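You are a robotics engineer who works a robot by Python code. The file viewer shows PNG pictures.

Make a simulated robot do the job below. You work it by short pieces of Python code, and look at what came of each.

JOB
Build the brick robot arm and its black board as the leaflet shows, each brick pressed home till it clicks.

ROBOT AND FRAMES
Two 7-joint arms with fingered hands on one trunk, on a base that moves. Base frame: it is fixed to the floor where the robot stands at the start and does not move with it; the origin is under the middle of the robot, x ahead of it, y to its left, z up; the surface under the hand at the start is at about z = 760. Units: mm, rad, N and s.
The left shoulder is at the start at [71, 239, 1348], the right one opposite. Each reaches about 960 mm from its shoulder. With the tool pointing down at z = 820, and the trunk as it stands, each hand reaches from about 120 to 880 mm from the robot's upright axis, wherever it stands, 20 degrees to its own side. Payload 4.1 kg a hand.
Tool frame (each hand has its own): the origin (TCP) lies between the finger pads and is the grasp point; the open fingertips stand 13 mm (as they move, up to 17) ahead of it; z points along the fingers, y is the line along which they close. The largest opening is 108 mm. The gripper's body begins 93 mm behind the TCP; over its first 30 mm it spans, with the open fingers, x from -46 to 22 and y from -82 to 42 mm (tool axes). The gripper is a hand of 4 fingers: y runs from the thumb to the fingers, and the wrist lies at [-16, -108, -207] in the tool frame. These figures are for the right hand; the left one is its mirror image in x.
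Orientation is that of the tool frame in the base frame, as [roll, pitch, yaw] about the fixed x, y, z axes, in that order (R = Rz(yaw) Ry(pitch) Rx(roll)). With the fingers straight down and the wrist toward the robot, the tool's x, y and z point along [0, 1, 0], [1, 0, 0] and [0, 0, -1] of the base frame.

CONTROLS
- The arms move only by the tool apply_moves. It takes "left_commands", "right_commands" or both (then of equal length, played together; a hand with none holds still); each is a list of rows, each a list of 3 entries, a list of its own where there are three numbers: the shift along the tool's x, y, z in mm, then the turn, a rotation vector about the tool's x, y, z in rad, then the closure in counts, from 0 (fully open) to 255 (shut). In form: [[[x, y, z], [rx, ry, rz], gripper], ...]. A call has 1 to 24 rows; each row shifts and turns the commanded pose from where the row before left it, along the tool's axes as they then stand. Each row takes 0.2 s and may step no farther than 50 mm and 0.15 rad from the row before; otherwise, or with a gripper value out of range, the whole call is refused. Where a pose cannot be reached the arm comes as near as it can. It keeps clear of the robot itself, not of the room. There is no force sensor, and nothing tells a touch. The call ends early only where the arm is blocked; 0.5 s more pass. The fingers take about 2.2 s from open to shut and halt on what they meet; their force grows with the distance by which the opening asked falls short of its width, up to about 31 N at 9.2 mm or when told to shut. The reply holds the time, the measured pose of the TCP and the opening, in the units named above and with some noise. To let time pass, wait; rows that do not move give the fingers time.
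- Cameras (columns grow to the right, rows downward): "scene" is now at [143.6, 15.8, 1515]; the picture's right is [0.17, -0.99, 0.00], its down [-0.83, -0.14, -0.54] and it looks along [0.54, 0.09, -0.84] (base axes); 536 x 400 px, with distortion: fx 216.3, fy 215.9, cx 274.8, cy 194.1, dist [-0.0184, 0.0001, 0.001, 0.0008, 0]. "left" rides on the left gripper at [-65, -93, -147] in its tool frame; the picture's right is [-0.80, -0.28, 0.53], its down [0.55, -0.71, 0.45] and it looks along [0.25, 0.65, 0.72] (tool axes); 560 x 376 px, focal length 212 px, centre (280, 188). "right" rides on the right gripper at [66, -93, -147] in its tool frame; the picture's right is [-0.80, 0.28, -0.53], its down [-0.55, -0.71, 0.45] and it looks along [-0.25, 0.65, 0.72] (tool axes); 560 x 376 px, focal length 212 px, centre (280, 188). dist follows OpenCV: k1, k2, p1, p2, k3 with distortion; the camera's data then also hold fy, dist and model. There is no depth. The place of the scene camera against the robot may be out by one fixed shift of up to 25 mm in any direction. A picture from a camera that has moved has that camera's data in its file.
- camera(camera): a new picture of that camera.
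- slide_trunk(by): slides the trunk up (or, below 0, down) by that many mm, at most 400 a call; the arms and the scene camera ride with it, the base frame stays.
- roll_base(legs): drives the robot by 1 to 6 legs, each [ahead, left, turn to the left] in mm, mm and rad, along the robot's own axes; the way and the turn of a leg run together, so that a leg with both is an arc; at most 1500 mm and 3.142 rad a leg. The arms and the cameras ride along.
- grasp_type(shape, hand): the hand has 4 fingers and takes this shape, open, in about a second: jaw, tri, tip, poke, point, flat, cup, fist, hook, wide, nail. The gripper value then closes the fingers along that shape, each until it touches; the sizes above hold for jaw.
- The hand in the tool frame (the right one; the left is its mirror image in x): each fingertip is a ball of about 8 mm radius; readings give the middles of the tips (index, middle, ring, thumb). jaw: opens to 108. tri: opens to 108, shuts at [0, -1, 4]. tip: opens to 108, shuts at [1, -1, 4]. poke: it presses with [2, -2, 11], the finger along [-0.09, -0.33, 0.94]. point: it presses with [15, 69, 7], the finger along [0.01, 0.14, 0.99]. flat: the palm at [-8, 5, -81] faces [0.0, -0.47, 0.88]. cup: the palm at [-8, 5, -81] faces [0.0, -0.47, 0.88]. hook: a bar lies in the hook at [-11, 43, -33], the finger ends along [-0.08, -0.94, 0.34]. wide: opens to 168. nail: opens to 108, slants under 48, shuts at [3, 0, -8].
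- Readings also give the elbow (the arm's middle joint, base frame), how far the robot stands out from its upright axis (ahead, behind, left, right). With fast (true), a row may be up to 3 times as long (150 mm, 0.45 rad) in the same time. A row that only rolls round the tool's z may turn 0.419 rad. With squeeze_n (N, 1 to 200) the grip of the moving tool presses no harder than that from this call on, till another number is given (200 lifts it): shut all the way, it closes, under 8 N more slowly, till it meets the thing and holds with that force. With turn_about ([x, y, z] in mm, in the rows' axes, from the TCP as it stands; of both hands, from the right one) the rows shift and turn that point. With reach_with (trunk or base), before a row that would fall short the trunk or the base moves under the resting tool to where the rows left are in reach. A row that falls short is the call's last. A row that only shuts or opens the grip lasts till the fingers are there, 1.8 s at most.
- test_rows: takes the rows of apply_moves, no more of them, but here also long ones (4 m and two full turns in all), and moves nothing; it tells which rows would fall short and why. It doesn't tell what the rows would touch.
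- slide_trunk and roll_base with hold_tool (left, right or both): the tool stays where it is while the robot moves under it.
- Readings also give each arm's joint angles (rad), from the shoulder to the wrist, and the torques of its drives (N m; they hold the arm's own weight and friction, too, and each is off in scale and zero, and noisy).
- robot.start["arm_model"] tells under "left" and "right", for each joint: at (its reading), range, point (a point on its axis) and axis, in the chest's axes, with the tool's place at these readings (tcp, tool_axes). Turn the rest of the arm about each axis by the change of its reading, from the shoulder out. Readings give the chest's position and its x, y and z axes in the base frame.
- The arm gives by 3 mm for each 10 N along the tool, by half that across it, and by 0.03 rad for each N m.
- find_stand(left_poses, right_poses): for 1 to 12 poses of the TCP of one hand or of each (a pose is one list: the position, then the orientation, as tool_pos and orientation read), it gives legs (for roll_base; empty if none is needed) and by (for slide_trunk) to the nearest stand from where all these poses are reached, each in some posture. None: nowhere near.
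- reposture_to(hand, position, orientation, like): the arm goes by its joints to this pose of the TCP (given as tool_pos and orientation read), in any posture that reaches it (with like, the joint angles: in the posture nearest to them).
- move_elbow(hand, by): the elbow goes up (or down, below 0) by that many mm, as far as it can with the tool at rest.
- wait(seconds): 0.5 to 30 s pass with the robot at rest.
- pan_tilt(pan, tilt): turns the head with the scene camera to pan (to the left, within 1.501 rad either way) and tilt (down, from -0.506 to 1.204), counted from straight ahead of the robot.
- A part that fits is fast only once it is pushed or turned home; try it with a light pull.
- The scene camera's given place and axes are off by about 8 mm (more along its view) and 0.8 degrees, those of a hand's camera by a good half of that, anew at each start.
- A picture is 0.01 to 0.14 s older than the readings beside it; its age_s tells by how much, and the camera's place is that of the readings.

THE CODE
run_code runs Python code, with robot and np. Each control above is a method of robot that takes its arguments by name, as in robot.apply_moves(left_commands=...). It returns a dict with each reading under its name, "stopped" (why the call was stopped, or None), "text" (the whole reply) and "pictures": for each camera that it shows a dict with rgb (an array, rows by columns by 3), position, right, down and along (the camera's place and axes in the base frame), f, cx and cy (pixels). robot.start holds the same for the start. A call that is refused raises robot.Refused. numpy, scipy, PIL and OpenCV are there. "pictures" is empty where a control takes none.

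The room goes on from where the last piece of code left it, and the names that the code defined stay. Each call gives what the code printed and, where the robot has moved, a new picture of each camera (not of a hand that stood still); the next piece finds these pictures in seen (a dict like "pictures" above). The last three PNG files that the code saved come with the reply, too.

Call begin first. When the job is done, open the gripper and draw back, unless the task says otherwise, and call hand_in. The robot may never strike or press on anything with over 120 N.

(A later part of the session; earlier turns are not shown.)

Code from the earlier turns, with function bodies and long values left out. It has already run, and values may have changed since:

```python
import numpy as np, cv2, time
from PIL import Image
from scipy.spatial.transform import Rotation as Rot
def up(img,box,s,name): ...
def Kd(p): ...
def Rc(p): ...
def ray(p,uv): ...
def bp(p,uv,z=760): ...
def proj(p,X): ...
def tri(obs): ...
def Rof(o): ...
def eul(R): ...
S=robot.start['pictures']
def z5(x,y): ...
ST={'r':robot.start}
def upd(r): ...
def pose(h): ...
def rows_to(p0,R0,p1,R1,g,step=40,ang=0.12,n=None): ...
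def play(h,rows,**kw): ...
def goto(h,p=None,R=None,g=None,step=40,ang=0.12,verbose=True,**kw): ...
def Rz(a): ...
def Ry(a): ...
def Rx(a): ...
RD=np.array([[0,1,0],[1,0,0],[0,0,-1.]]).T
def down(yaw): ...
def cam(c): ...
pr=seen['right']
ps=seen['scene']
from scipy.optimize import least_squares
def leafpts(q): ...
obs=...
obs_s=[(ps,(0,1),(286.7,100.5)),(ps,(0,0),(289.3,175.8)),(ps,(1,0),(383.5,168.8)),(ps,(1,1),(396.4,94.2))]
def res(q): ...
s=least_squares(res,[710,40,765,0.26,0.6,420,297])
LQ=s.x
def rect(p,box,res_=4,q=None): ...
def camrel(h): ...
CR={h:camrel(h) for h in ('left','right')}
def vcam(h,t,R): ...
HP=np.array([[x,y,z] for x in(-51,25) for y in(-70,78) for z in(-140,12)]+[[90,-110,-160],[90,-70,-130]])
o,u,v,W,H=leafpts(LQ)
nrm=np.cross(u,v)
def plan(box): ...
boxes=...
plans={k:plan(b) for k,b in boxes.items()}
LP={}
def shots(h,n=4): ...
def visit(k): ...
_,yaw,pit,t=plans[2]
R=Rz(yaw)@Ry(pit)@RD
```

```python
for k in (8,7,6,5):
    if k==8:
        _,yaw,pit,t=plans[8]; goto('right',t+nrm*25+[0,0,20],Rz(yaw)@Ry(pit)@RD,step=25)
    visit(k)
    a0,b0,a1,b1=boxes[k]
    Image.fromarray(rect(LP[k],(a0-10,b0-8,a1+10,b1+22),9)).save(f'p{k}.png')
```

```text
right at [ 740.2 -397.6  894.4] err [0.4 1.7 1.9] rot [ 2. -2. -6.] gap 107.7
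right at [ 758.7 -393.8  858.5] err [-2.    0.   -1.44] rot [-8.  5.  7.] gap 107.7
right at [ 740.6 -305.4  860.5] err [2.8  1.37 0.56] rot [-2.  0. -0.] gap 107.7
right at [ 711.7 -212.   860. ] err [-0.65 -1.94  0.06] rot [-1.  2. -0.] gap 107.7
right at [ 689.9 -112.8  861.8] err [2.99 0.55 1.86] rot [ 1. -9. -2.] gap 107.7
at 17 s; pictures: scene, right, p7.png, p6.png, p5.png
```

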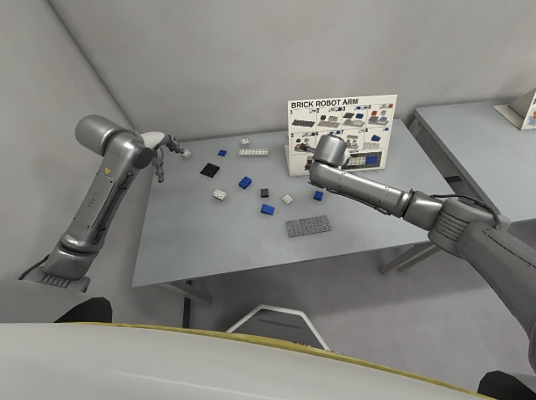

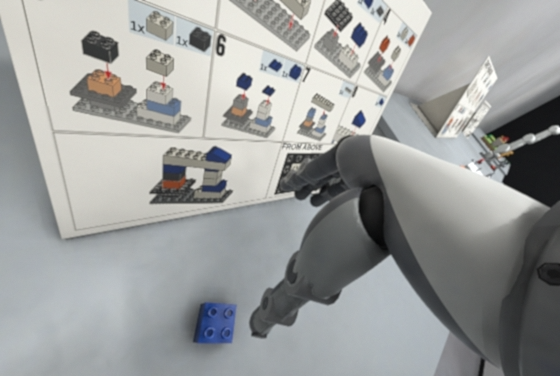

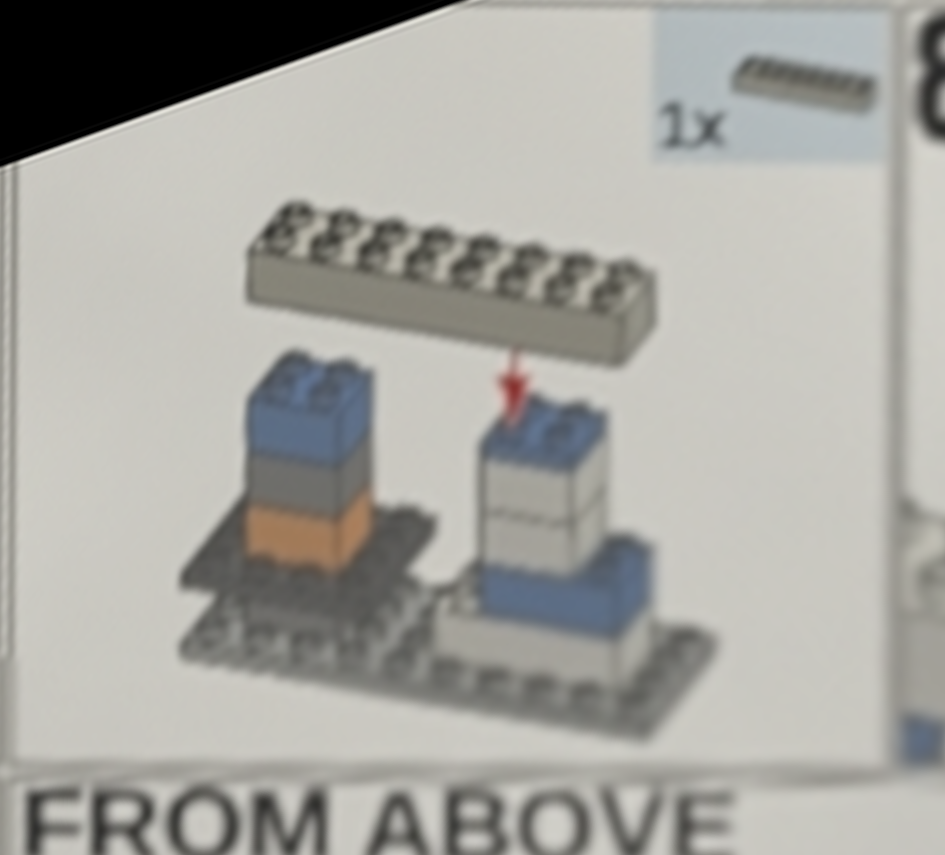

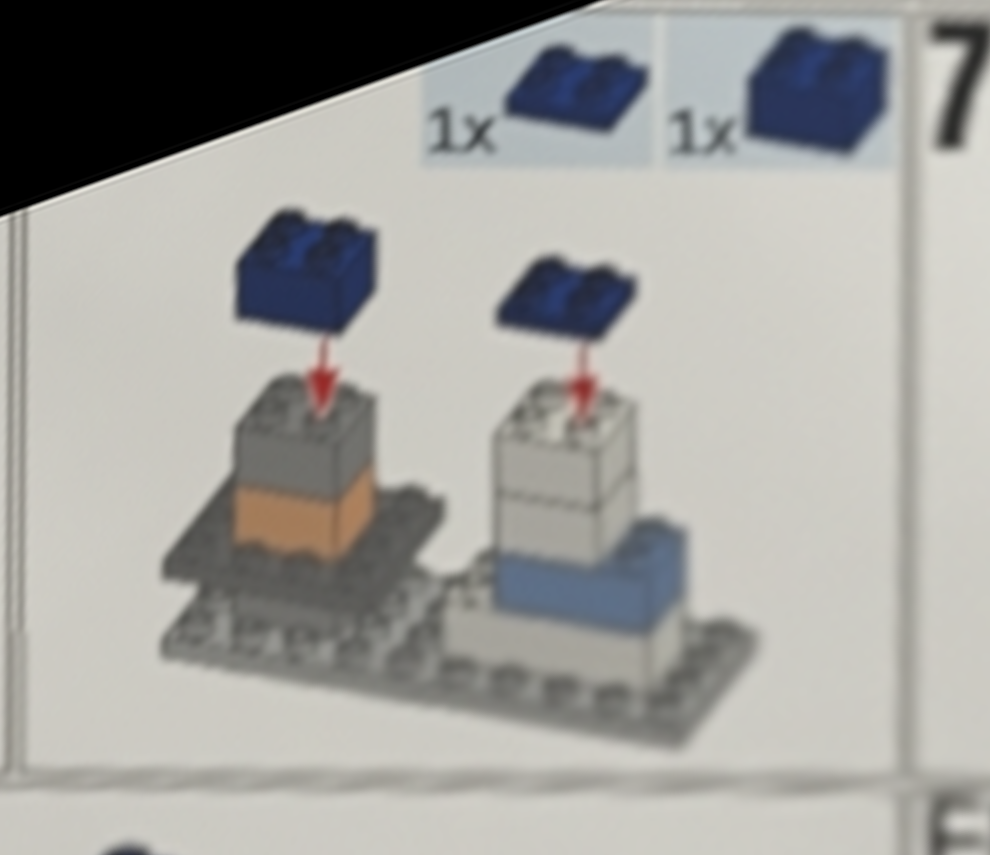

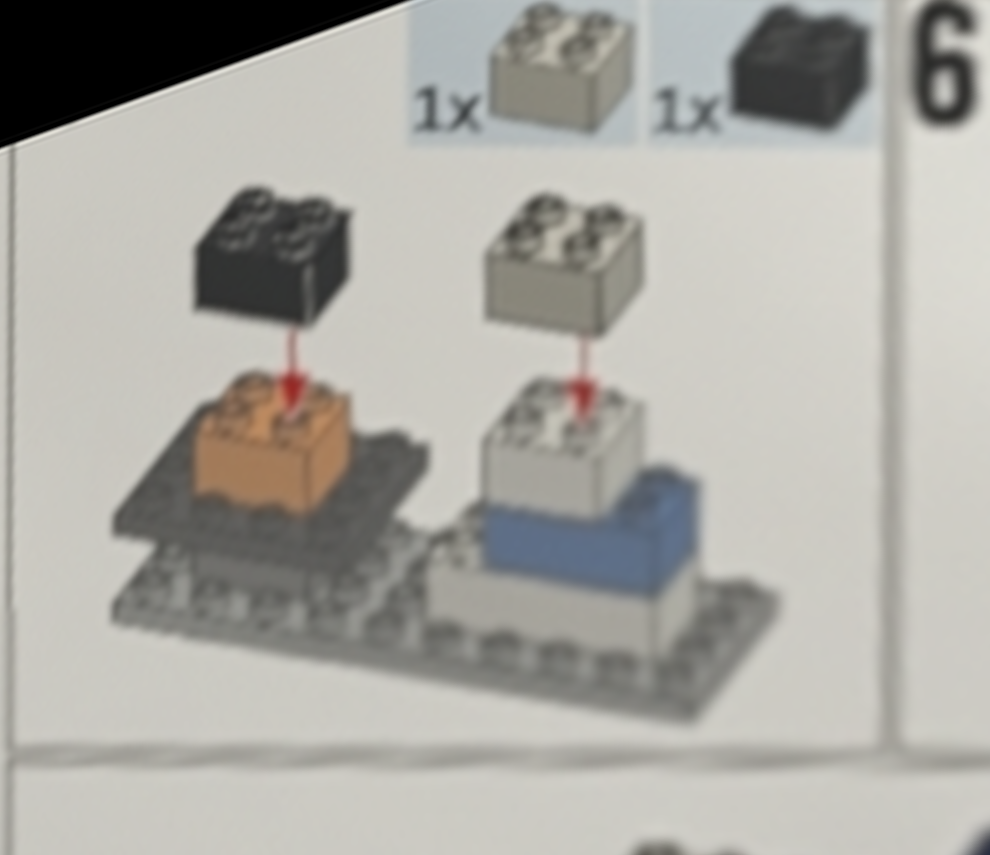

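View /workdir/runs/start0/p8.png

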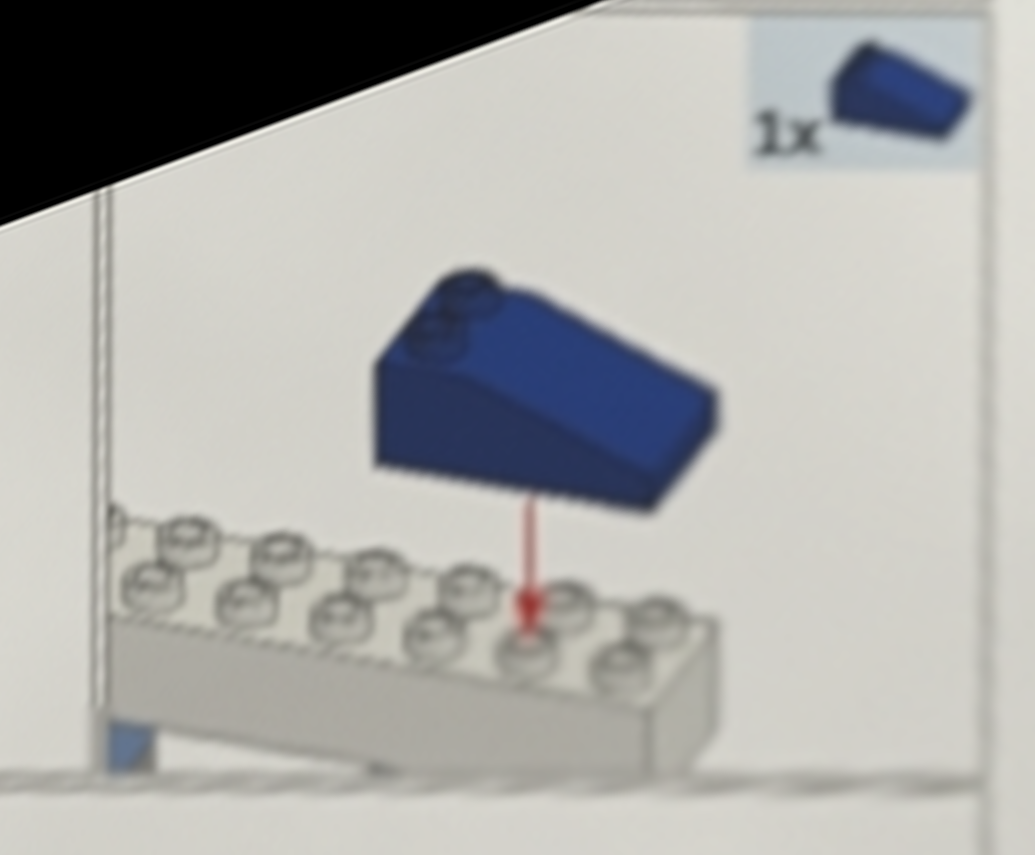

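```python
goto('right',[600,-150,950],down(0))
goto('right',[520,-300,980],down(0))
print(robot.test_rows(left_commands=rows_to(*pose('left'),np.array([780,420,960.]),down(-10),0))['text'])
goto('left',[780,420,960],down(-10))
pl=shots('left')
up(pl['rgb'],(260,0,560,376),3,'a.png')
```

```text
right at [ 596.8 -152.   950.5] err [-3.2 -2.   0.5] rot [ 3. -4. -3.] gap 107.7
right at [ 518.3 -298.5  980.4] err [-1.7  1.5  0.4] rot [5. 5. 4.] gap 107.7
every row is in reach
left fingertips at the last pose, as now bent (base frame): [[837.0, 402.0, 959.0], [840.0, 421.0, 959.0], [844.0, 438.0, 963.0], [719.0, 439.0, 960.0]]
left at [777.9 424.1 961.3] err [-2.1  4.1  1.3] rot [-1.  3.  4.] gap 107.8
at 22 s; pictures: scene, right, left, a.png
```

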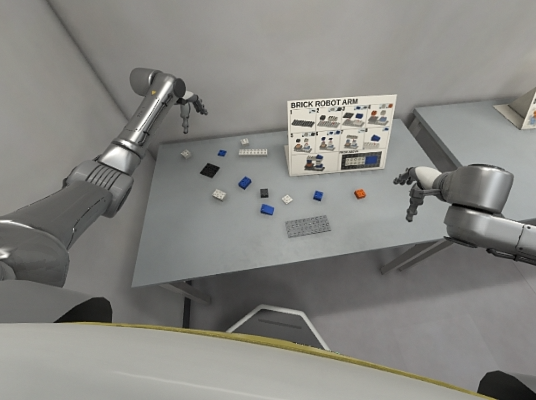

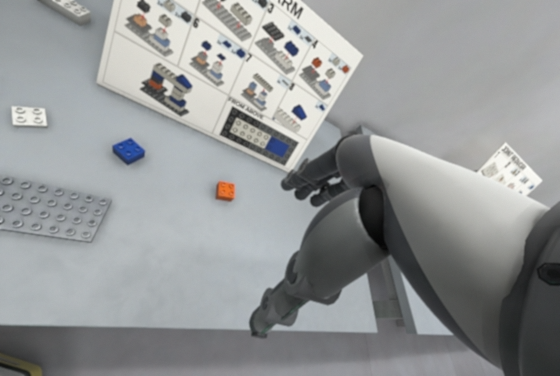

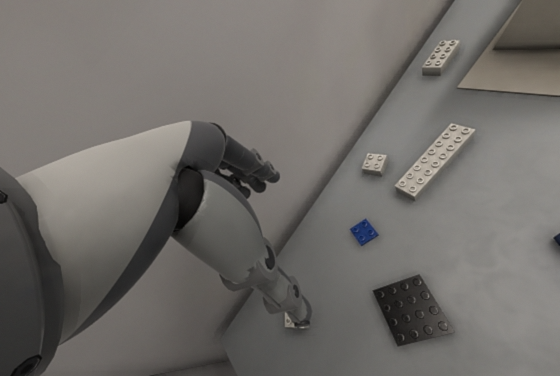

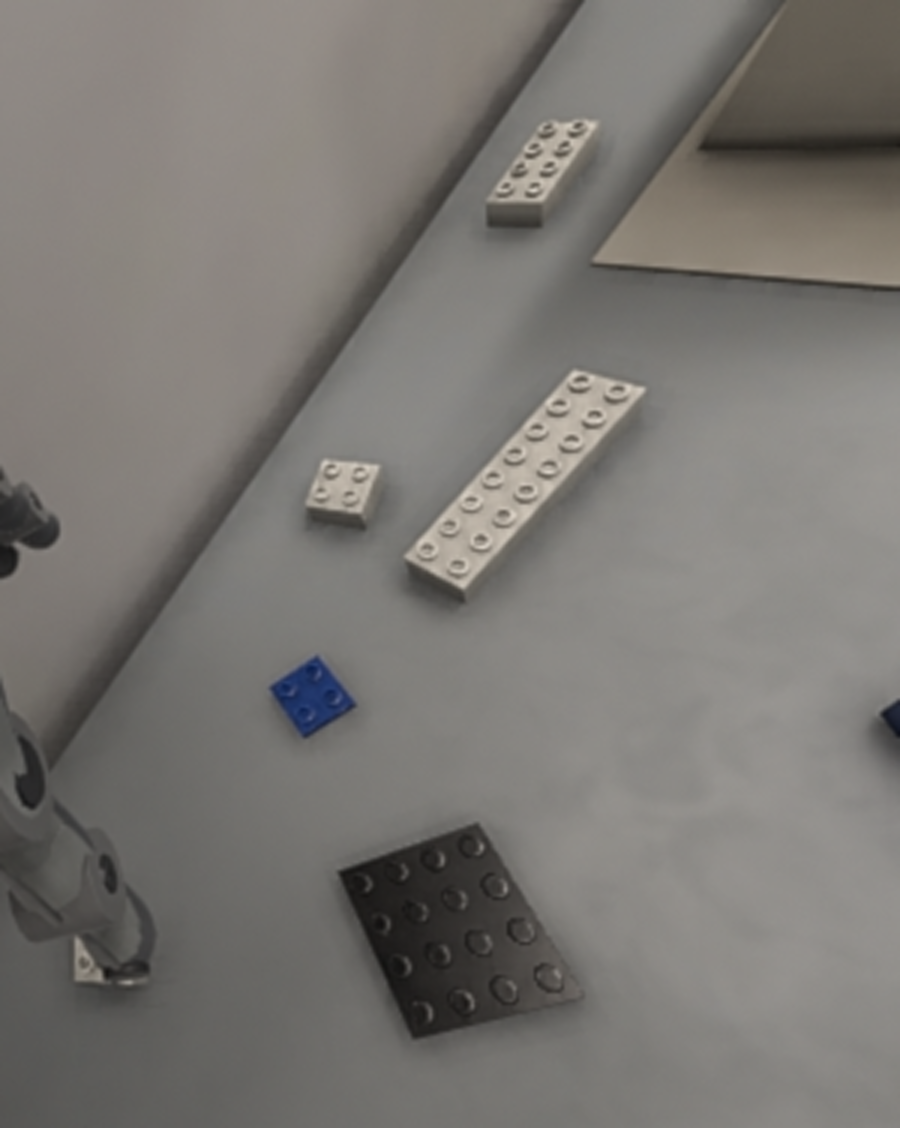

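```python
print(bp(pl,(441,54),782), bp(pl,(457,87),762), bp(pl,(493,49),762))
for uv in [(455,0),(277,256),(224,340),(360,135)]: print('edge',bp(pl,uv,762))
tgt=np.array([820,330,1040.]);R=down(-55)
print(robot.test_rows(left_commands=rows_to(*pose('left'),tgt,R,0))['text'])
goto('left',tgt,R)
pl2=shots('left')
up(pl2['rgb'],(260,0,560,376),3,'a.png')
```

```text
[967.28  44.3  782.  ] [903.55  81.68 762.  ] [914.74  -3.55 762.  ]
edge [1074.39 -110.57  762.  ]
edge [876.77 518.88 762.  ]
edge [814.6  684.71 762.  ]
edge [966.55 240.4  762.  ]
every row is in reach
left fingertips at the last pose, as now bent (base frame): [[848.0, 272.0, 1038.0], [864.0, 282.0, 1038.0], [878.0, 292.0, 1042.0], [791.0, 381.0, 1039.0]]
left at [ 819.5  327.4 1041.5] err [-0.5 -2.6  1.5] rot [ 4. -6.  2.] gap 107.8
at 25 s; pictures: scene, left, a.png
```

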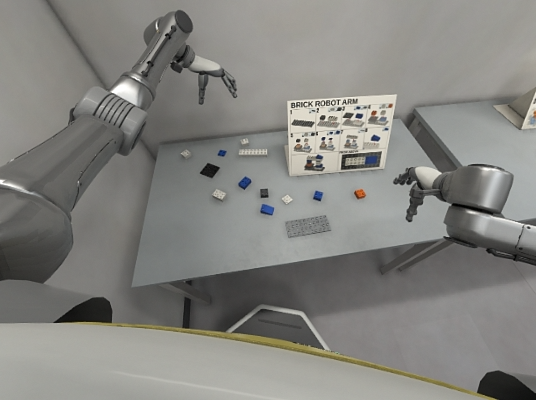

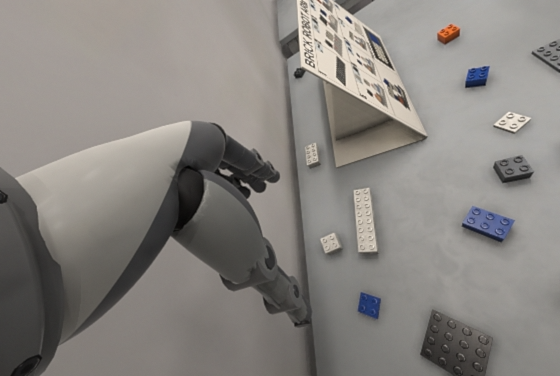

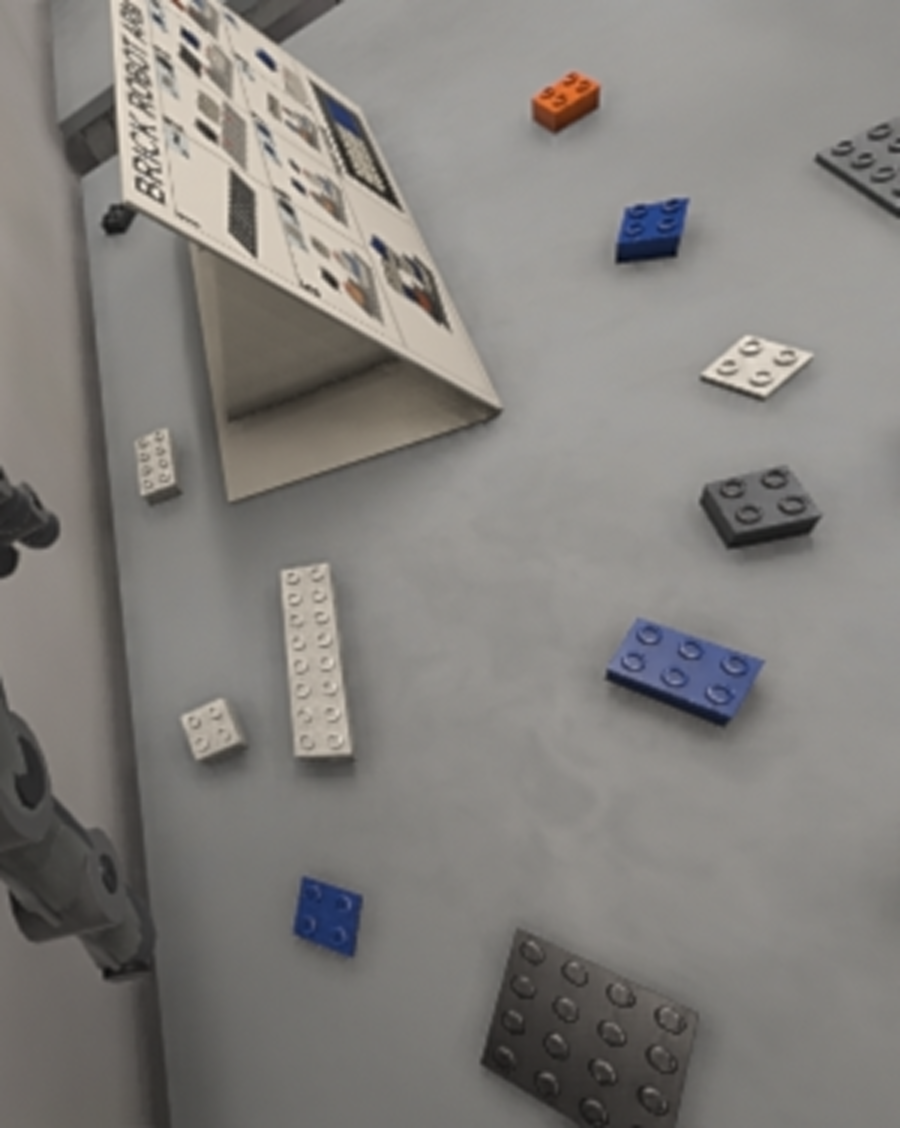

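```python
import datetime; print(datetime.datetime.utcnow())
print('dark2',bp(pl2,(299.3,72.5),775),'w24',bp(pl2,(311.5,153),782))
for i in range(5):
    r=upd(robot.wait(seconds=0.5)); print(r['right_tool_pos'],r['right_orientation'],r['robot x, y, heading'],r['chest position'],r['right_joint angles'],r['right_joint torques'])
for i in range(3):
    p=cam('right'); print(p['position'],p['along']*1000,p['right']*1000)
for d in ([0,0,0],[0,0,0],[1,0,0],[1,0,0],[1,0,0],[-1,0,0],[-1,0,0],[-1,0,0],[0,1,0],[0,1,0],[0,-1,0],[0,-1,0],[0,0,1],[0,0,1],[0,0,-1],[0,0,-1]):
    r=upd(robot.apply_moves(right_commands=[[d,[0,0,0],0]])); print(d,r['right_tool_pos'],r['right_orientation'],r['time_s'],r['pictures']['right']['position'])
```

```text
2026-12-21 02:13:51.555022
dark2 [1093.24 -340.13  775.  ] w24 [967.05  46.48 782.  ]
[519.6, -299.1, 978.4] [-3.136, -0.003, 1.575] [1.2, -1.7, -0.004] [5.9, -1.2, 1347.5] [0.527, 1.283, -1.11, 2.316, 0.332, -1.122, 1.414] [13.6, 11.36, 10.12, 3.59, -1.78, -0.01, 0.29]
[519.6, -299.2, 978.3] [-3.136, -0.003, 1.575] [1.2, -1.7, -0.004] [6.0, -1.2, 1347.5] [0.527, 1.285, -1.11, 2.316, 0.332, -1.122, 1.414] [13.85, 11.71, 10.12, 3.88, -1.69, 0.01, 0.36]
[519.6, -299.2, 978.3] [-3.136, -0.003, 1.575] [1.2, -1.7, -0.004] [6.0, -1.2, 1347.5] [0.527, 1.285, -1.11, 2.316, 0.332, -1.122, 1.414] [14.0, 11.14, 9.73, 4.54, -1.7, -0.03, 0.23]
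[519.6, -299.2, 978.3] [-3.136, -0.003, 1.575] [1.2, -1.7, -0.004] [6.0, -1.2, 1347.5] [0.527, 1.285, -1.11, 2.316, 0.332, -1.122, 1.414] [13.92, 10.99, 9.79, 3.6, -1.76, 0.07, 0.31]
[519.6, -299.2, 978.3] [-3.136, -0.003, 1.575] [1.2, -1.7, -0.004] [6.0, -1.2, 1347.5] [0.527, 1.285, -1.11, 2.316, 0.332, -1.122, 1.414] [14.12, 11.58, 9.52, 3.48, -1.71, 0.01, 0.32]
[ 427.6 -234.2 1127.4] [ 647.1 -243.8 -722.4] [ 288.6 -798.7  528.1]
[ 427.6 -234.2 1127.4] [ 647.1 -243.8 -722.4] [ 288.6 -798.7  528.1]
[ 427.6 -234.2 1127.4] [ 647.1 -243.8 -722.4] [ 288.6 -798.7  528.1]
Traceback (most recent call last):
  File "code11", line 9, in <module>
    r=upd(robot.apply_moves(right_commands=[[d,[0,0,0],0]])); print(d,r['right_tool_pos'],r['right_orientation'],r['time_s'],r['pictures']['right']['position'])
                                                                                                                             ~~~~~~~~~~~~~^^^^^^^^^
KeyError: 'right'
at 28 s; pictures: scene
```

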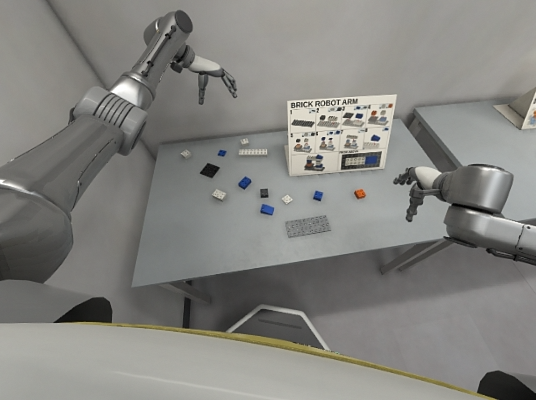

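```python
for d in ([0,0,0],[1,0,0],[1,0,0],[1,0,0],[-1,0,0],[-1,0,0],[-1,0,0],[0,1,0],[0,1,0],[0,-1,0],[0,-1,0],[0,0,1],[0,0,1],[0,0,-1],[0,0,-1],[20,0,0],[-20,0,0],[0,0,20],[0,0,-20]):
    r=upd(robot.apply_moves(right_commands=[[d,[0,0,0],0]])); p=cam('right')
    t,R=pose('right')
    print(d,r['right_tool_pos'],r['right_orientation'],r['time_s'],p['position'],R.T@(p['position']-t),Rot.from_matrix(CR['right'][1].T@R.T@Rc(p)).as_rotvec()*1000)
r=upd(robot.wait(seconds=1));print(r['right_tool_pos'],r['right_orientation'])
```

```text
[0, 0, 0] [519.6, -299.2, 978.3] [-3.136, -0.003, 1.575] 27.9 [ 427.6 -234.2 1127.4] [  65.83  -92.56 -148.39] [-1.58 -1.69  1.51]
[1, 0, 0] [519.6, -299.2, 978.3] [-3.136, -0.003, 1.575] 28.2 [ 427.6 -234.2 1127.4] [  65.83  -92.56 -148.39] [-1.59 -1.69  1.55]
[1, 0, 0] [521.1, -297.5, 979.0] [-3.136, -0.003, 1.575] 28.9 [ 428.6 -232.5 1127.8] [  65.83  -93.06 -148.09] [-1.48 -2.31 -0.86]
[1, 0, 0] [521.7, -296.3, 979.0] [-3.136, -0.003, 1.575] 29.6 [ 428.8 -232.  1127.9] [  65.14  -93.46 -148.18] [-1.4  -2.2  -0.78]
[-1, 0, 0] [521.7, -296.7, 979.1] [-3.136, -0.003, 1.575] 30.7 [ 428.8 -232.3 1128. ] [  65.24  -93.46 -148.18] [-1.6  -2.26 -0.7 ]
[-1, 0, 0] [521.3, -297.3, 978.2] [-3.136, -0.003, 1.575] 31.1 [ 428.9 -232.8 1128.2] [  65.34  -92.96 -149.29] [-1.16 -2.41 -0.91]
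[-1, 0, 0] [521.5, -298.2, 978.0] [-3.136, -0.003, 1.575] 31.5 [ 429.3 -233.1 1126.8] [  65.93  -92.76 -148.09] [-2.39 -2.2  -0.11]
[0, 1, 0] [524.6, -297.2, 977.0] [-3.136, -0.003, 1.575] 32.1 [ 432.9 -231.6 1128.1] [  66.44  -92.27 -150.39] [-2.26 -2.11  0.58]
[0, 1, 0] [524.7, -297.7, 977.1] [-3.136, -0.003, 1.575] 32.5 [ 432.3 -234.  1126.4] [  64.54  -92.96 -148.59] [-1.7  -1.77  0.76]
[0, -1, 0] [523.8, -299.8, 977.3] [-3.136, -0.003, 1.575] 33.2 [ 431.  -234.4 1127.6] [  66.24  -93.36 -149.58] [-0.01 -1.08  1.13]
[0, -1, 0] [520.6, -298.2, 977.8] [-3.136, -0.003, 1.575] 33.9 [ 430.3 -233.9 1128.2] [  65.13  -90.87 -149.7 ] [-2.78 -0.59  0.33]
[0, 0, 1] [522.0, -299.2, 977.8] [-3.136, -0.003, 1.575] 34.3 [ 430.4 -233.5 1125.8] [  66.53  -92.15 -147.29] [-3.32 -2.8   0.39]
[0, 0, 1] [522.5, -298.0, 976.8] [-3.136, -0.003, 1.575] 34.9 [ 429.5 -234.1 1124.8] [  64.73  -93.56 -147.29] [-1.89 -1.61  1.61]
[0, 0, -1] [523.5, -299.0, 977.6] [-3.136, -0.003, 1.575] 35.4 [ 431.  -233.5 1126.6] [  66.33  -93.05 -148.28] [-0.68 -2.09 -0.06]
[0, 0, -1] [520.5, -299.3, 978.2] [-3.136, -0.003, 1.575] 35.8 [ 430.4 -234.  1128.1] [  66.13  -90.66 -149.2 ] [-1.7  -2.4   0.33]
[20, 0, 0] [522.3, -279.0, 979.7] [-3.137, 0.0, 1.574] 36.5 [ 428.8 -213.7 1129.4] [  65.6   -93.98 -149.27] [-4.18 -4.27  1.74]
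[-20, 0, 0] [522.1, -301.6, 979.2] [-3.137, -0.002, 1.576] 37.2 [ 429.  -236.  1128.3] [  66.38  -93.44 -148.54] [-1.88 -4.38  2.67]
[0, 0, 20] [521.2, -300.4, 959.3] [-3.136, -0.003, 1.575] 37.7 [ 429.7 -234.9 1108.6] [  66.33  -92.06 -148.59] [-3.38 -2.81  1.14]
[0, 0, -20] [521.4, -299.4, 978.4] [-3.137, -0.003, 1.576] 38.4 [ 430.2 -234.1 1127.7] [  66.22  -91.54 -148.68] [-3.47 -2.18  1.96]
[521.7, -299.7, 978.5] [-3.137, -0.003, 1.576]
at 39 s; pictures: scene
```

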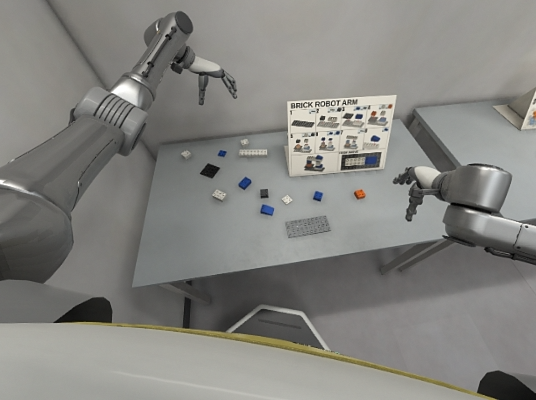

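```python
V=[]
def view(h,p,R,n=3,**kw):
    goto(h,p,R,**kw); upd(robot.wait(seconds=0.5))
    q=shots(h,n); q['tcp'],q['R']=pose(h); q['hand']=h
    return q
for p,yaw in [([520,-130,900],19),([540,-130,820],19),([560,-90,810],19)]:
    V.append(view('right',p,down(yaw)))
up(V[1]['rgb'],(0,100,300,376),4,'a.png')
up(V[2]['rgb'],(0,100,300,376),4,'b.png')
```

```text
right at [ 519.8 -130.8  900.3] err [-0.2 -0.8  0.3] rot [-4.  2. -5.] gap 107.7
right at [ 540.4 -129.1  820. ] err [0.4 0.9 0. ] rot [5. 0. 6.] gap 107.7
right at [562.2 -87.9 808.5] err [ 2.2  2.1 -1.5] rot [-1. -2. -5.] gap 107.7
at 45 s; pictures: scene, right, a.png, b.png
```

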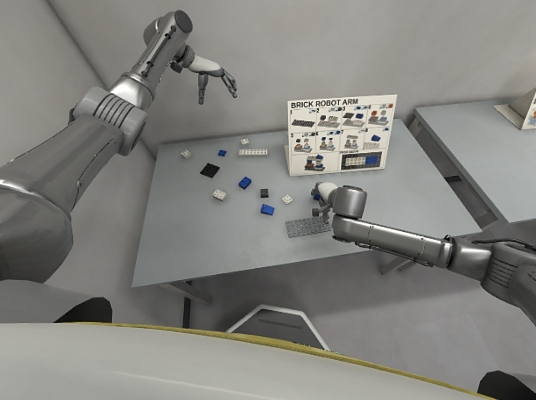

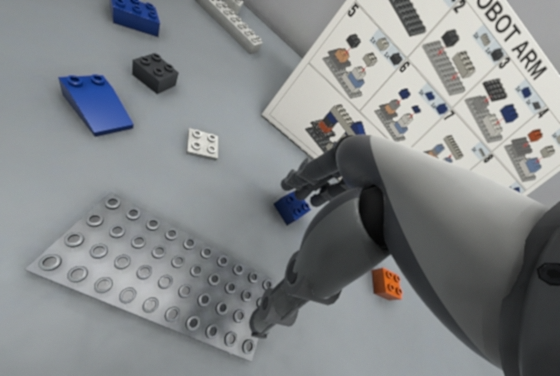

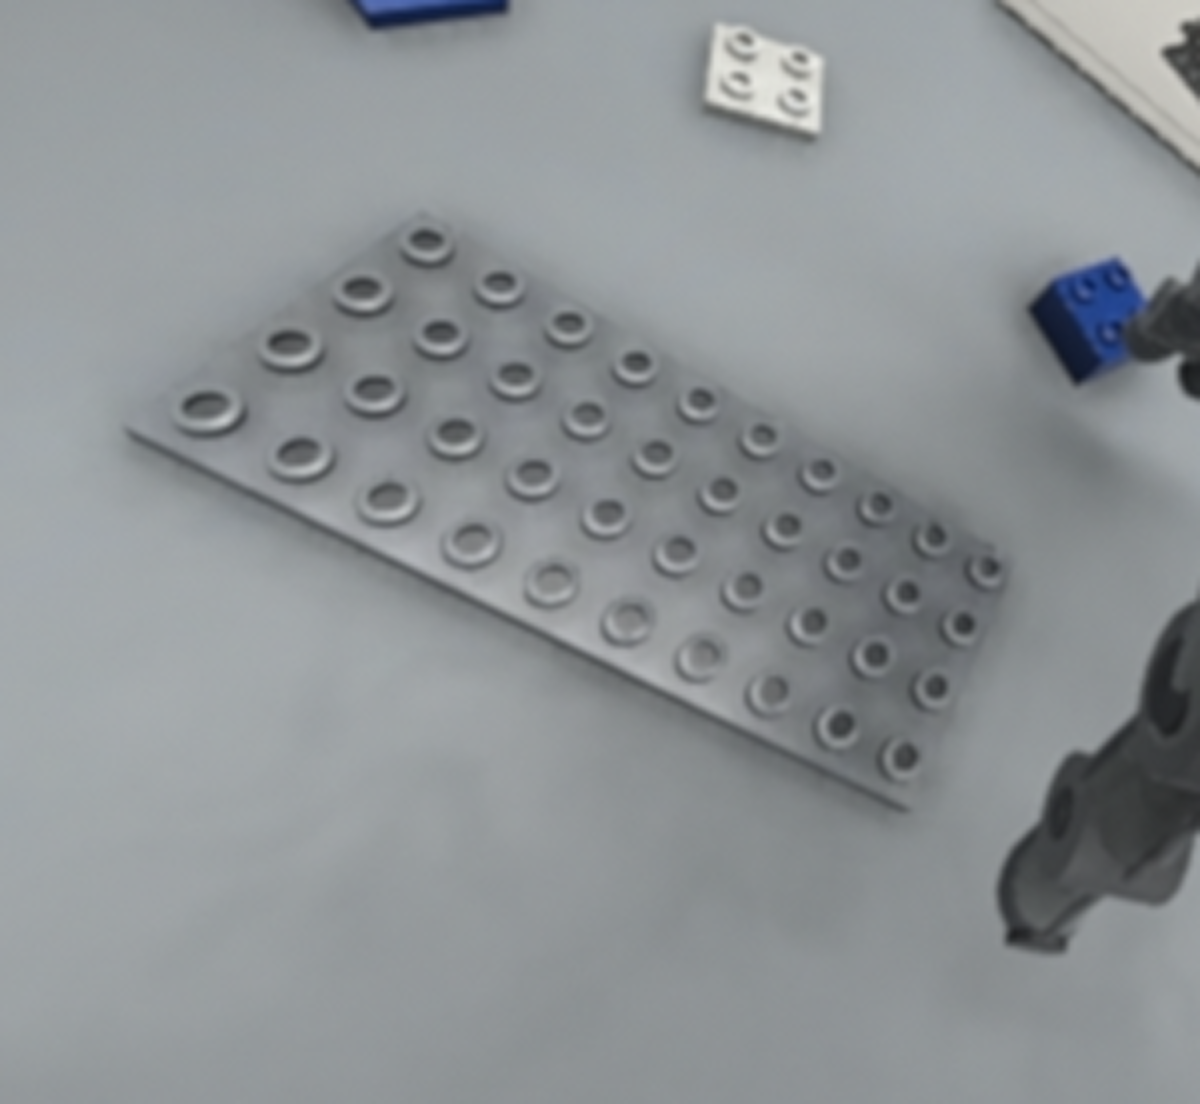

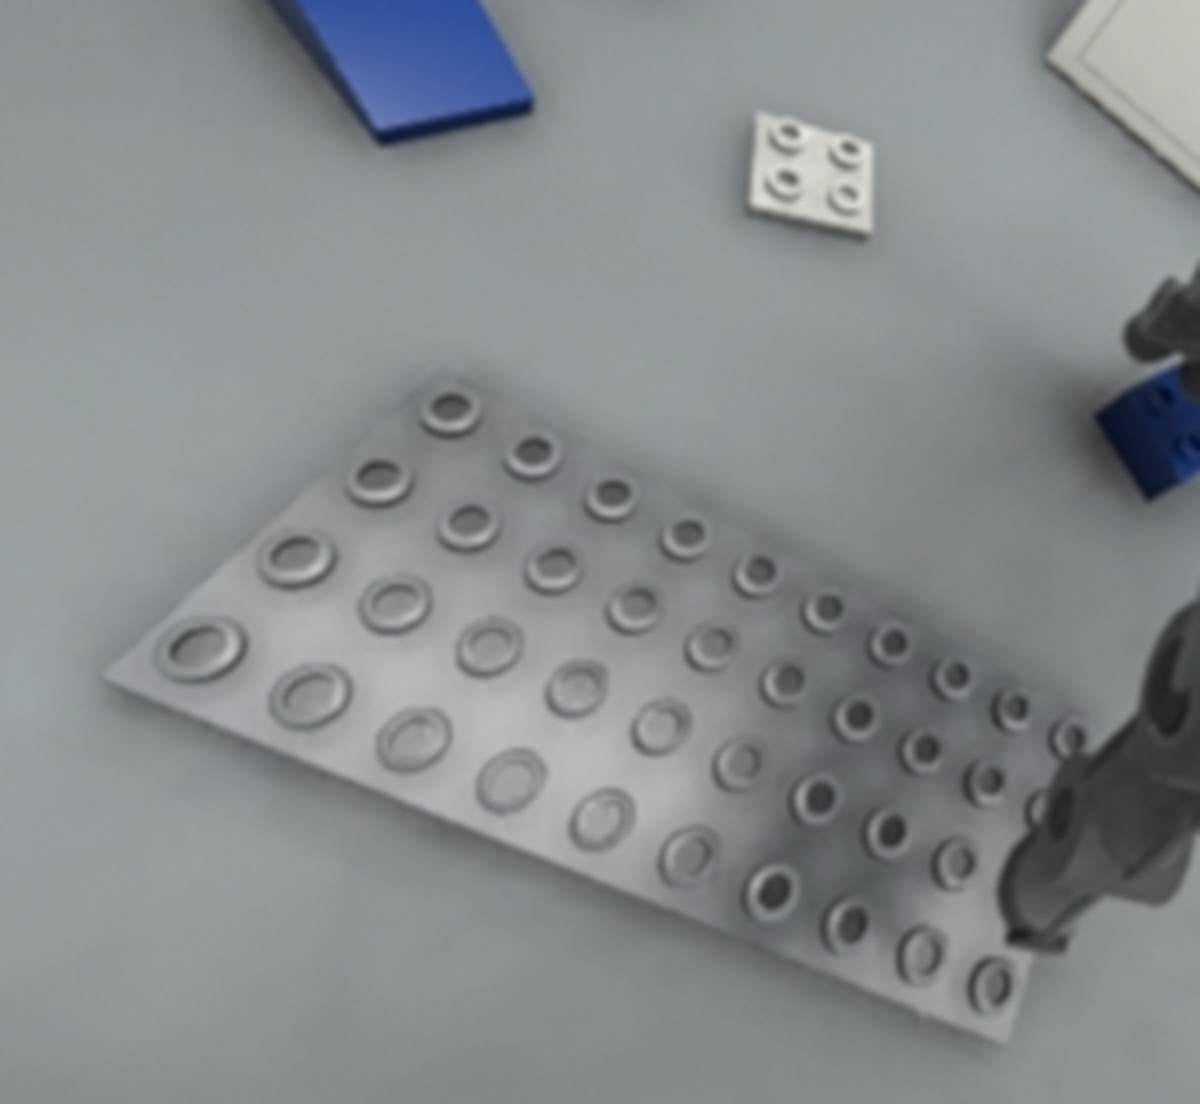

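```python
pk={1:([(208,411),(300,456),(388,501),(471,543),(550,583),(627,621),(700,657),(769,693),(837,726),(900,758)],[(427,243),(499,286),(569,326),(635,365),(699,402),(760,438),(819,472),(876,505),(932,538),(986,569)]),
2:([(201,649),(310,696),(414,739),(511,780),(602,819),(688,856),(770,892),(847,925),(920,956),(991,986)],[(450,412),(532,455),(610,497),(685,536),(756,574),(824,609),(889,643),(952,677),(1011,708),(1069,738)])}
G=np.array([[(i-4.5)*16,y,0] for y in(-24,24) for i in range(10)])
for k in pk:
    uv=(np.array(pk[k][0]+pk[k][1])+0.5)/4-0.5+[0,100]
    f=lambda q:(proj(V[k],G@Rot.from_rotvec([q[4],q[5],0]).as_matrix().T@Rz(q[3]).T+q[:3])-uv).ravel()
    s=least_squares(f,[500,-50,768,-71,0,0]); print(s.x[:4],s.x[4:]*1000,np.std(s.fun))
def o_(R): return [float(v) for v in eul(R)]
print(robot.find_stand(left_poses=[[903,296,780]+o_(down(18)),[777,551,780]+o_(down(18)),[967,45,780]+o_(down(-50))])['text'])
print(robot.find_stand(right_poses=[[1093,-340,780]+o_(down(50))])['text'])
print(robot.find_stand(left_poses=[[903,296,780]+o_(down(18))],right_poses=[[503,-50,780]+o_(down(18))])['text'])
```

```text
[491.89 -58.77 769.06 -71.02] [10.76  0.18] 0.12363710815914597
[492.25 -59.64 768.73 -70.95] [2.48 0.77] 0.16668038745661307
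legs: [[300.0, -75.0, 0.0]]
by: -100.0
legs: [[375.0, -150.0, 0.0]]
by: -300.0
legs: [[150.0, 0.0, 0.0]]
by: -200.0
at 45 s; pictures: scene
```

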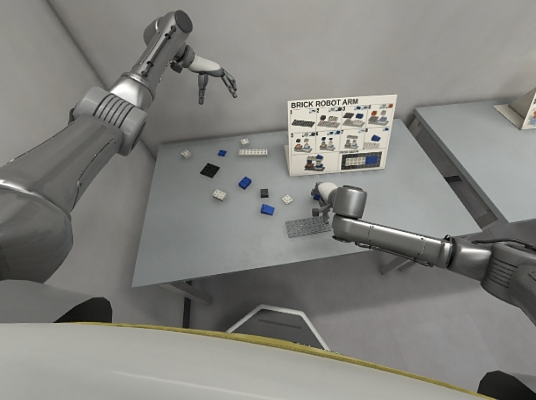

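```python
goto('right',[500,-200,950],down(19))
tgt=np.array([300,400,930.]);R=down(-95)
goto('left',[600,380,1000],down(-55))
print(robot.test_rows(left_commands=rows_to(*pose('left'),tgt,R,0))['text'])
```

```text
right at [ 497.  -202.7  950. ] err [-3.  -2.7  0. ] rot [-1.  3.  3.] gap 107.7
left at [598.  377.3 998.8] err [-2.  -2.7 -1.2] rot [-8.  2. -1.] gap 107.8
every row is in reach
left fingertips at the last pose, as now bent (base frame): [[288.0, 343.0, 926.0], [306.0, 340.0, 926.0], [324.0, 339.0, 930.0], [314.0, 463.0, 929.0]]
at 49 s; pictures: scene, right, left
```

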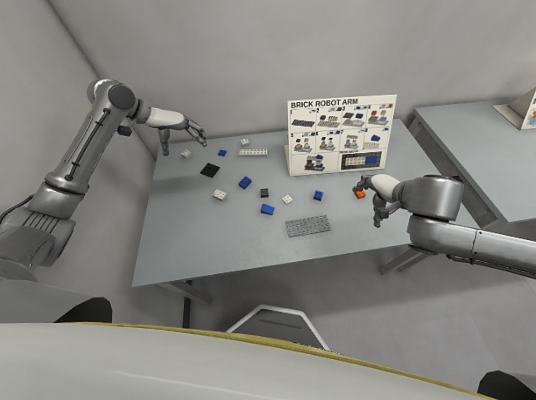

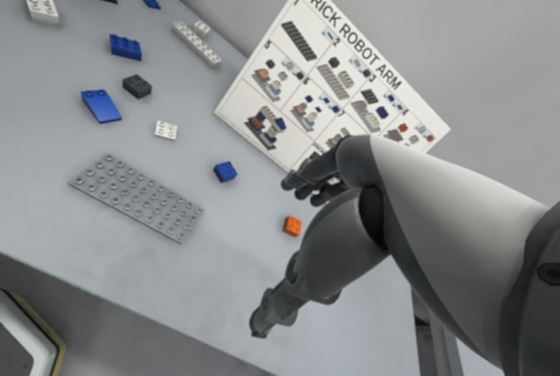

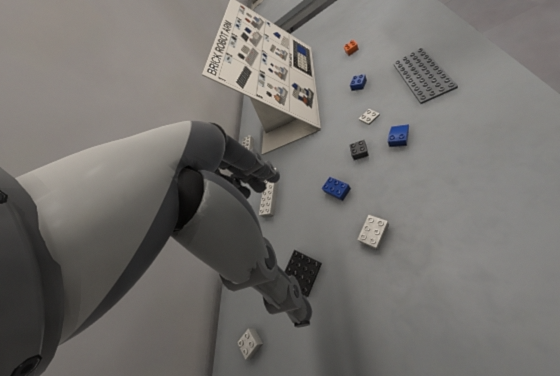

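```python
r=upd(robot.pan_tilt(pan=1.0,tilt=1.0)); pa=r['pictures']['scene']; up(pa['rgb'],(0,0,536,400),2,'a.png')
r=upd(robot.pan_tilt(pan=-0.8,tilt=1.0)); pb=r['pictures']['scene']; up(pb['rgb'],(0,0,536,400),2,'b.png')
r=upd(robot.pan_tilt(pan=0.168,tilt=0.993))
print(r['left_elbow'],r['stands out'])
```

```text
Traceback (most recent call last):
  File "code16", line 2, in <module>
    r=upd(robot.pan_tilt(pan=1.0,tilt=1.0)); pa=r['pictures']['scene']; up(pa['rgb'],(0,0,536,400),2,'a.png')
                                                ~~~~~~~~~~~~~^^^^^^^^^
KeyError: 'scene'
at 51 s; pictures: scene
```

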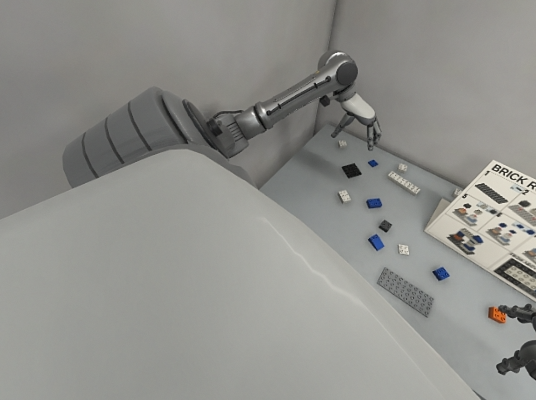

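```python
upd(robot.pan_tilt(pan=0.8,tilt=0.5)); pa=cam('scene'); up(pa['rgb'],(0,0,536,400),2,'a.png')
upd(robot.pan_tilt(pan=-0.6,tilt=0.8)); pb=cam('scene'); up(pb['rgb'],(0,0,536,400),2,'b.png')
r=upd(robot.pan_tilt(pan=0.3,tilt=1.0)); pc=cam('scene'); up(pc['rgb'],(0,0,536,400),2,'c.png')
print(r['left_elbow'],r['stands out'])
```

```text
[217.9, 504.5, 1108.9] [670.0, 289.0, 585.0, 621.0]
at 56 s; pictures: scene, a.png, b.png, c.png
```

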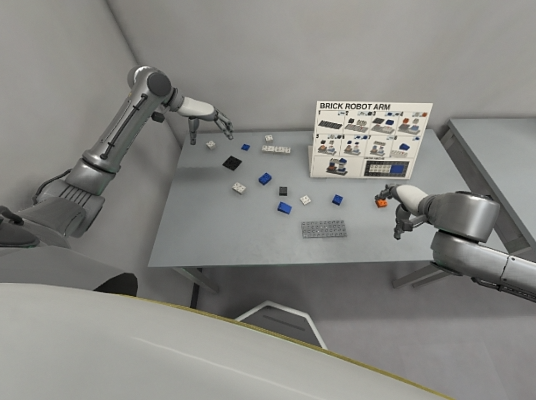

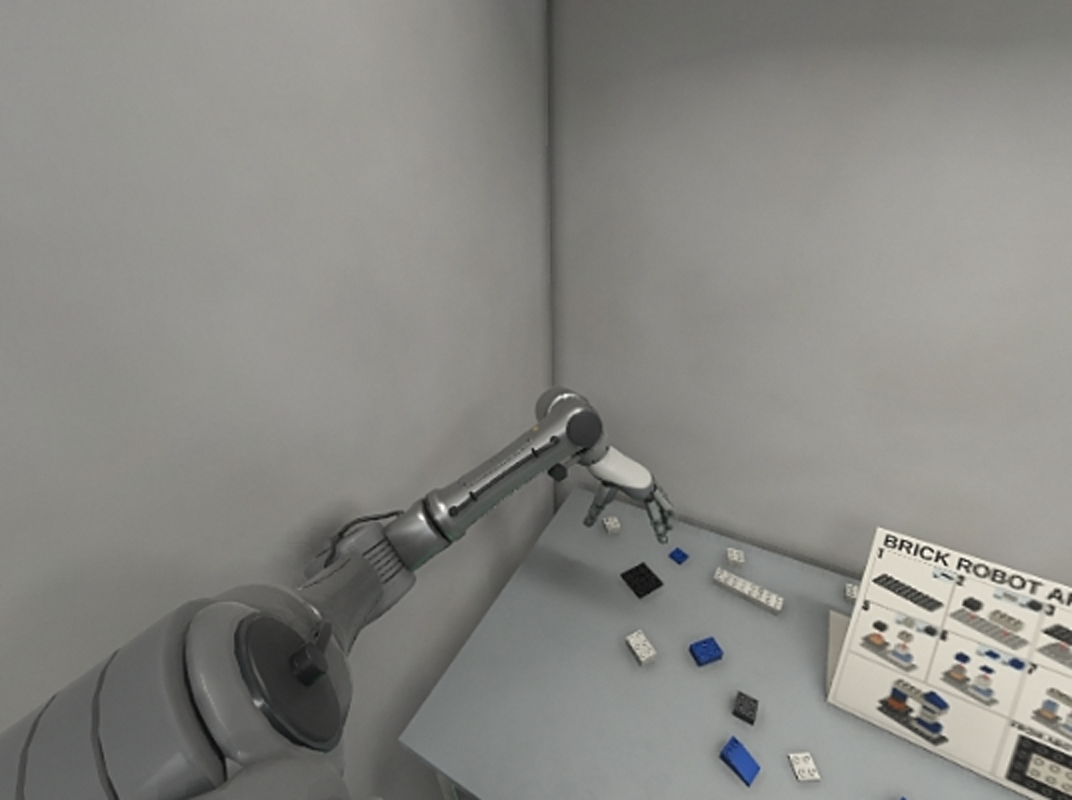

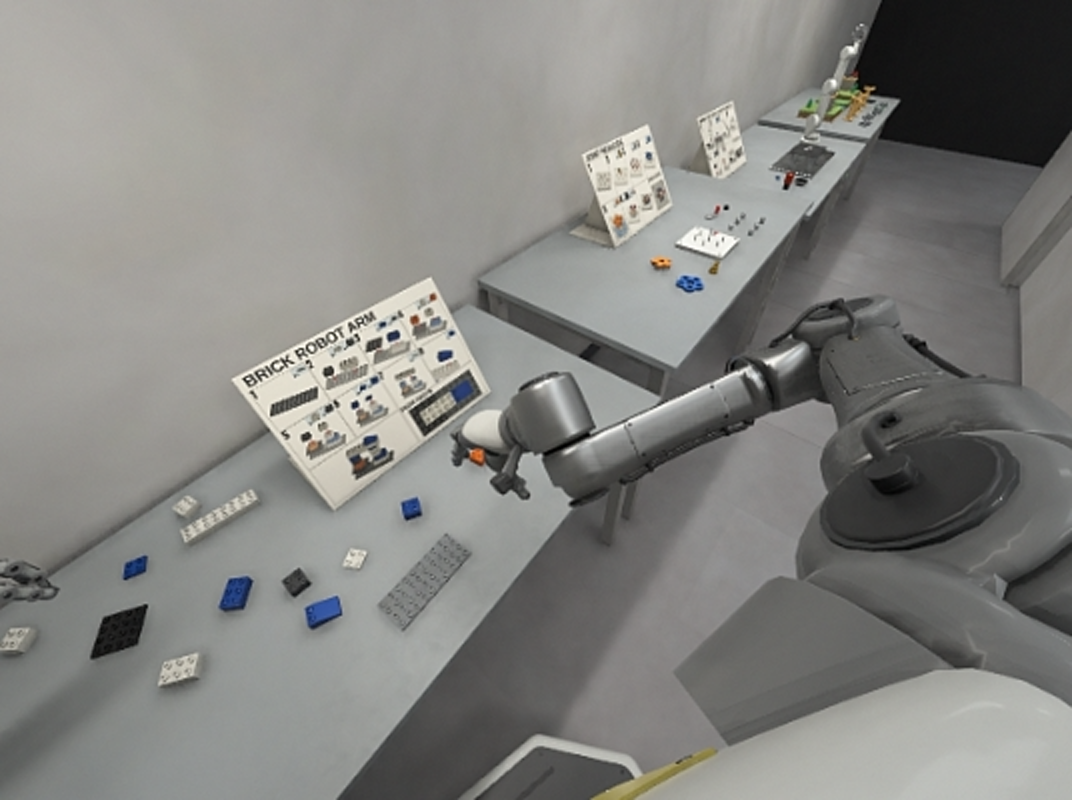

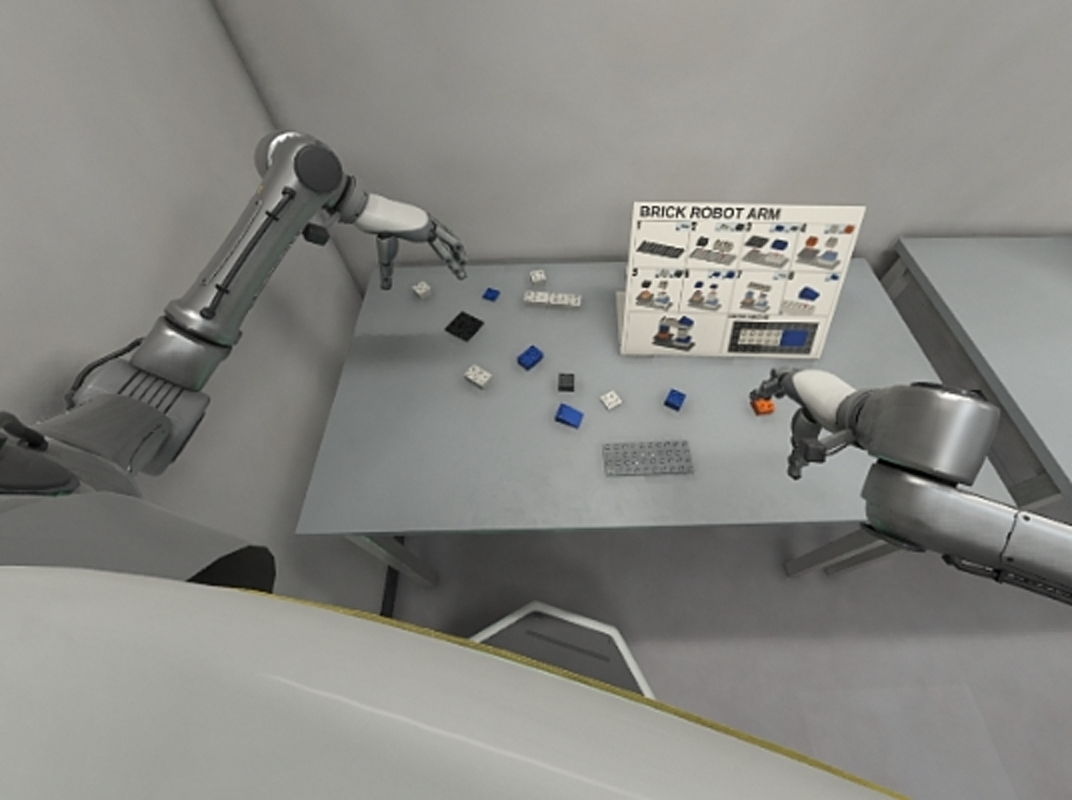

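```python
TY=18.0
def tw(p): return Rz(-TY)@np.array(p,float)
def wb(p): return Rz(TY)@np.array(p,float)
for n,uv,z in [('skirt',(393,615),0),('skirt',(397,575),0),('skirt top',(381,610),80),('leg l',(432,585),0),('leg r',(790,575),0),('leg r2',(828,575),0),('t fl',(295,533),760),('t bl',(372,264),760),('t br',(862,258),760),('t f',(860,521),760),('base',(535,602),400),('base',(612,625),400)]:
    print(n,tw(bp(pc,np.array(uv)/2,z)))
# vertical wall corner from two pictures
for p,uv in [(pa,(552,400)),(pa,(548,50)),(pc,(215,10)),(pc,(355,280))]:
    r_=tw(ray(p,np.array(uv)/2)[0]); o_c=tw(p['position']); print(o_c,r_,o_c+r_*(1020-o_c[0])/r_[0])
print(tw(ST['r']['left_elbow']), tw(robot.start['left_elbow']))
```

```text
skirt [273.12 471.14   0.  ]
skirt [390.34 478.36   0.  ]
skirt top [279.83 483.52  80.  ]
leg l [358.88 359.75   0.  ]
leg r [ 369.94 -806.21    0.  ]
leg r2 [ 367.11 -931.67    0.  ]
t fl [334.24 416.7  760.  ]
t bl [1006.19  422.85  760.  ]
t br [1011.81 -840.21  760.  ]
t f [ 339.68 -560.39  760.  ]
base [261.7   15.18 400.  ]
base [ 211.57 -159.61  400.  ]
[ 160.6    40.24 1567.  ] [ 0.77  0.4  -0.51] [1020.    486.56  998.79]
[ 160.6    40.24 1567.  ] [0.87 0.46 0.17] [1020.    495.59 1731.92]
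[ 141.27  -17.93 1513.3 ] [ 0.84  0.5  -0.23] [1020.    503.65 1275.09]
[ 141.27  -17.93 1513.3 ] [ 0.67  0.39 -0.63] [1020.    494.62  693.72]
[ 363.13  412.47 1108.9 ] [ 258.34  398.68 1039.4 ]
at 56 s; pictures: none, as the robot has not moved
```

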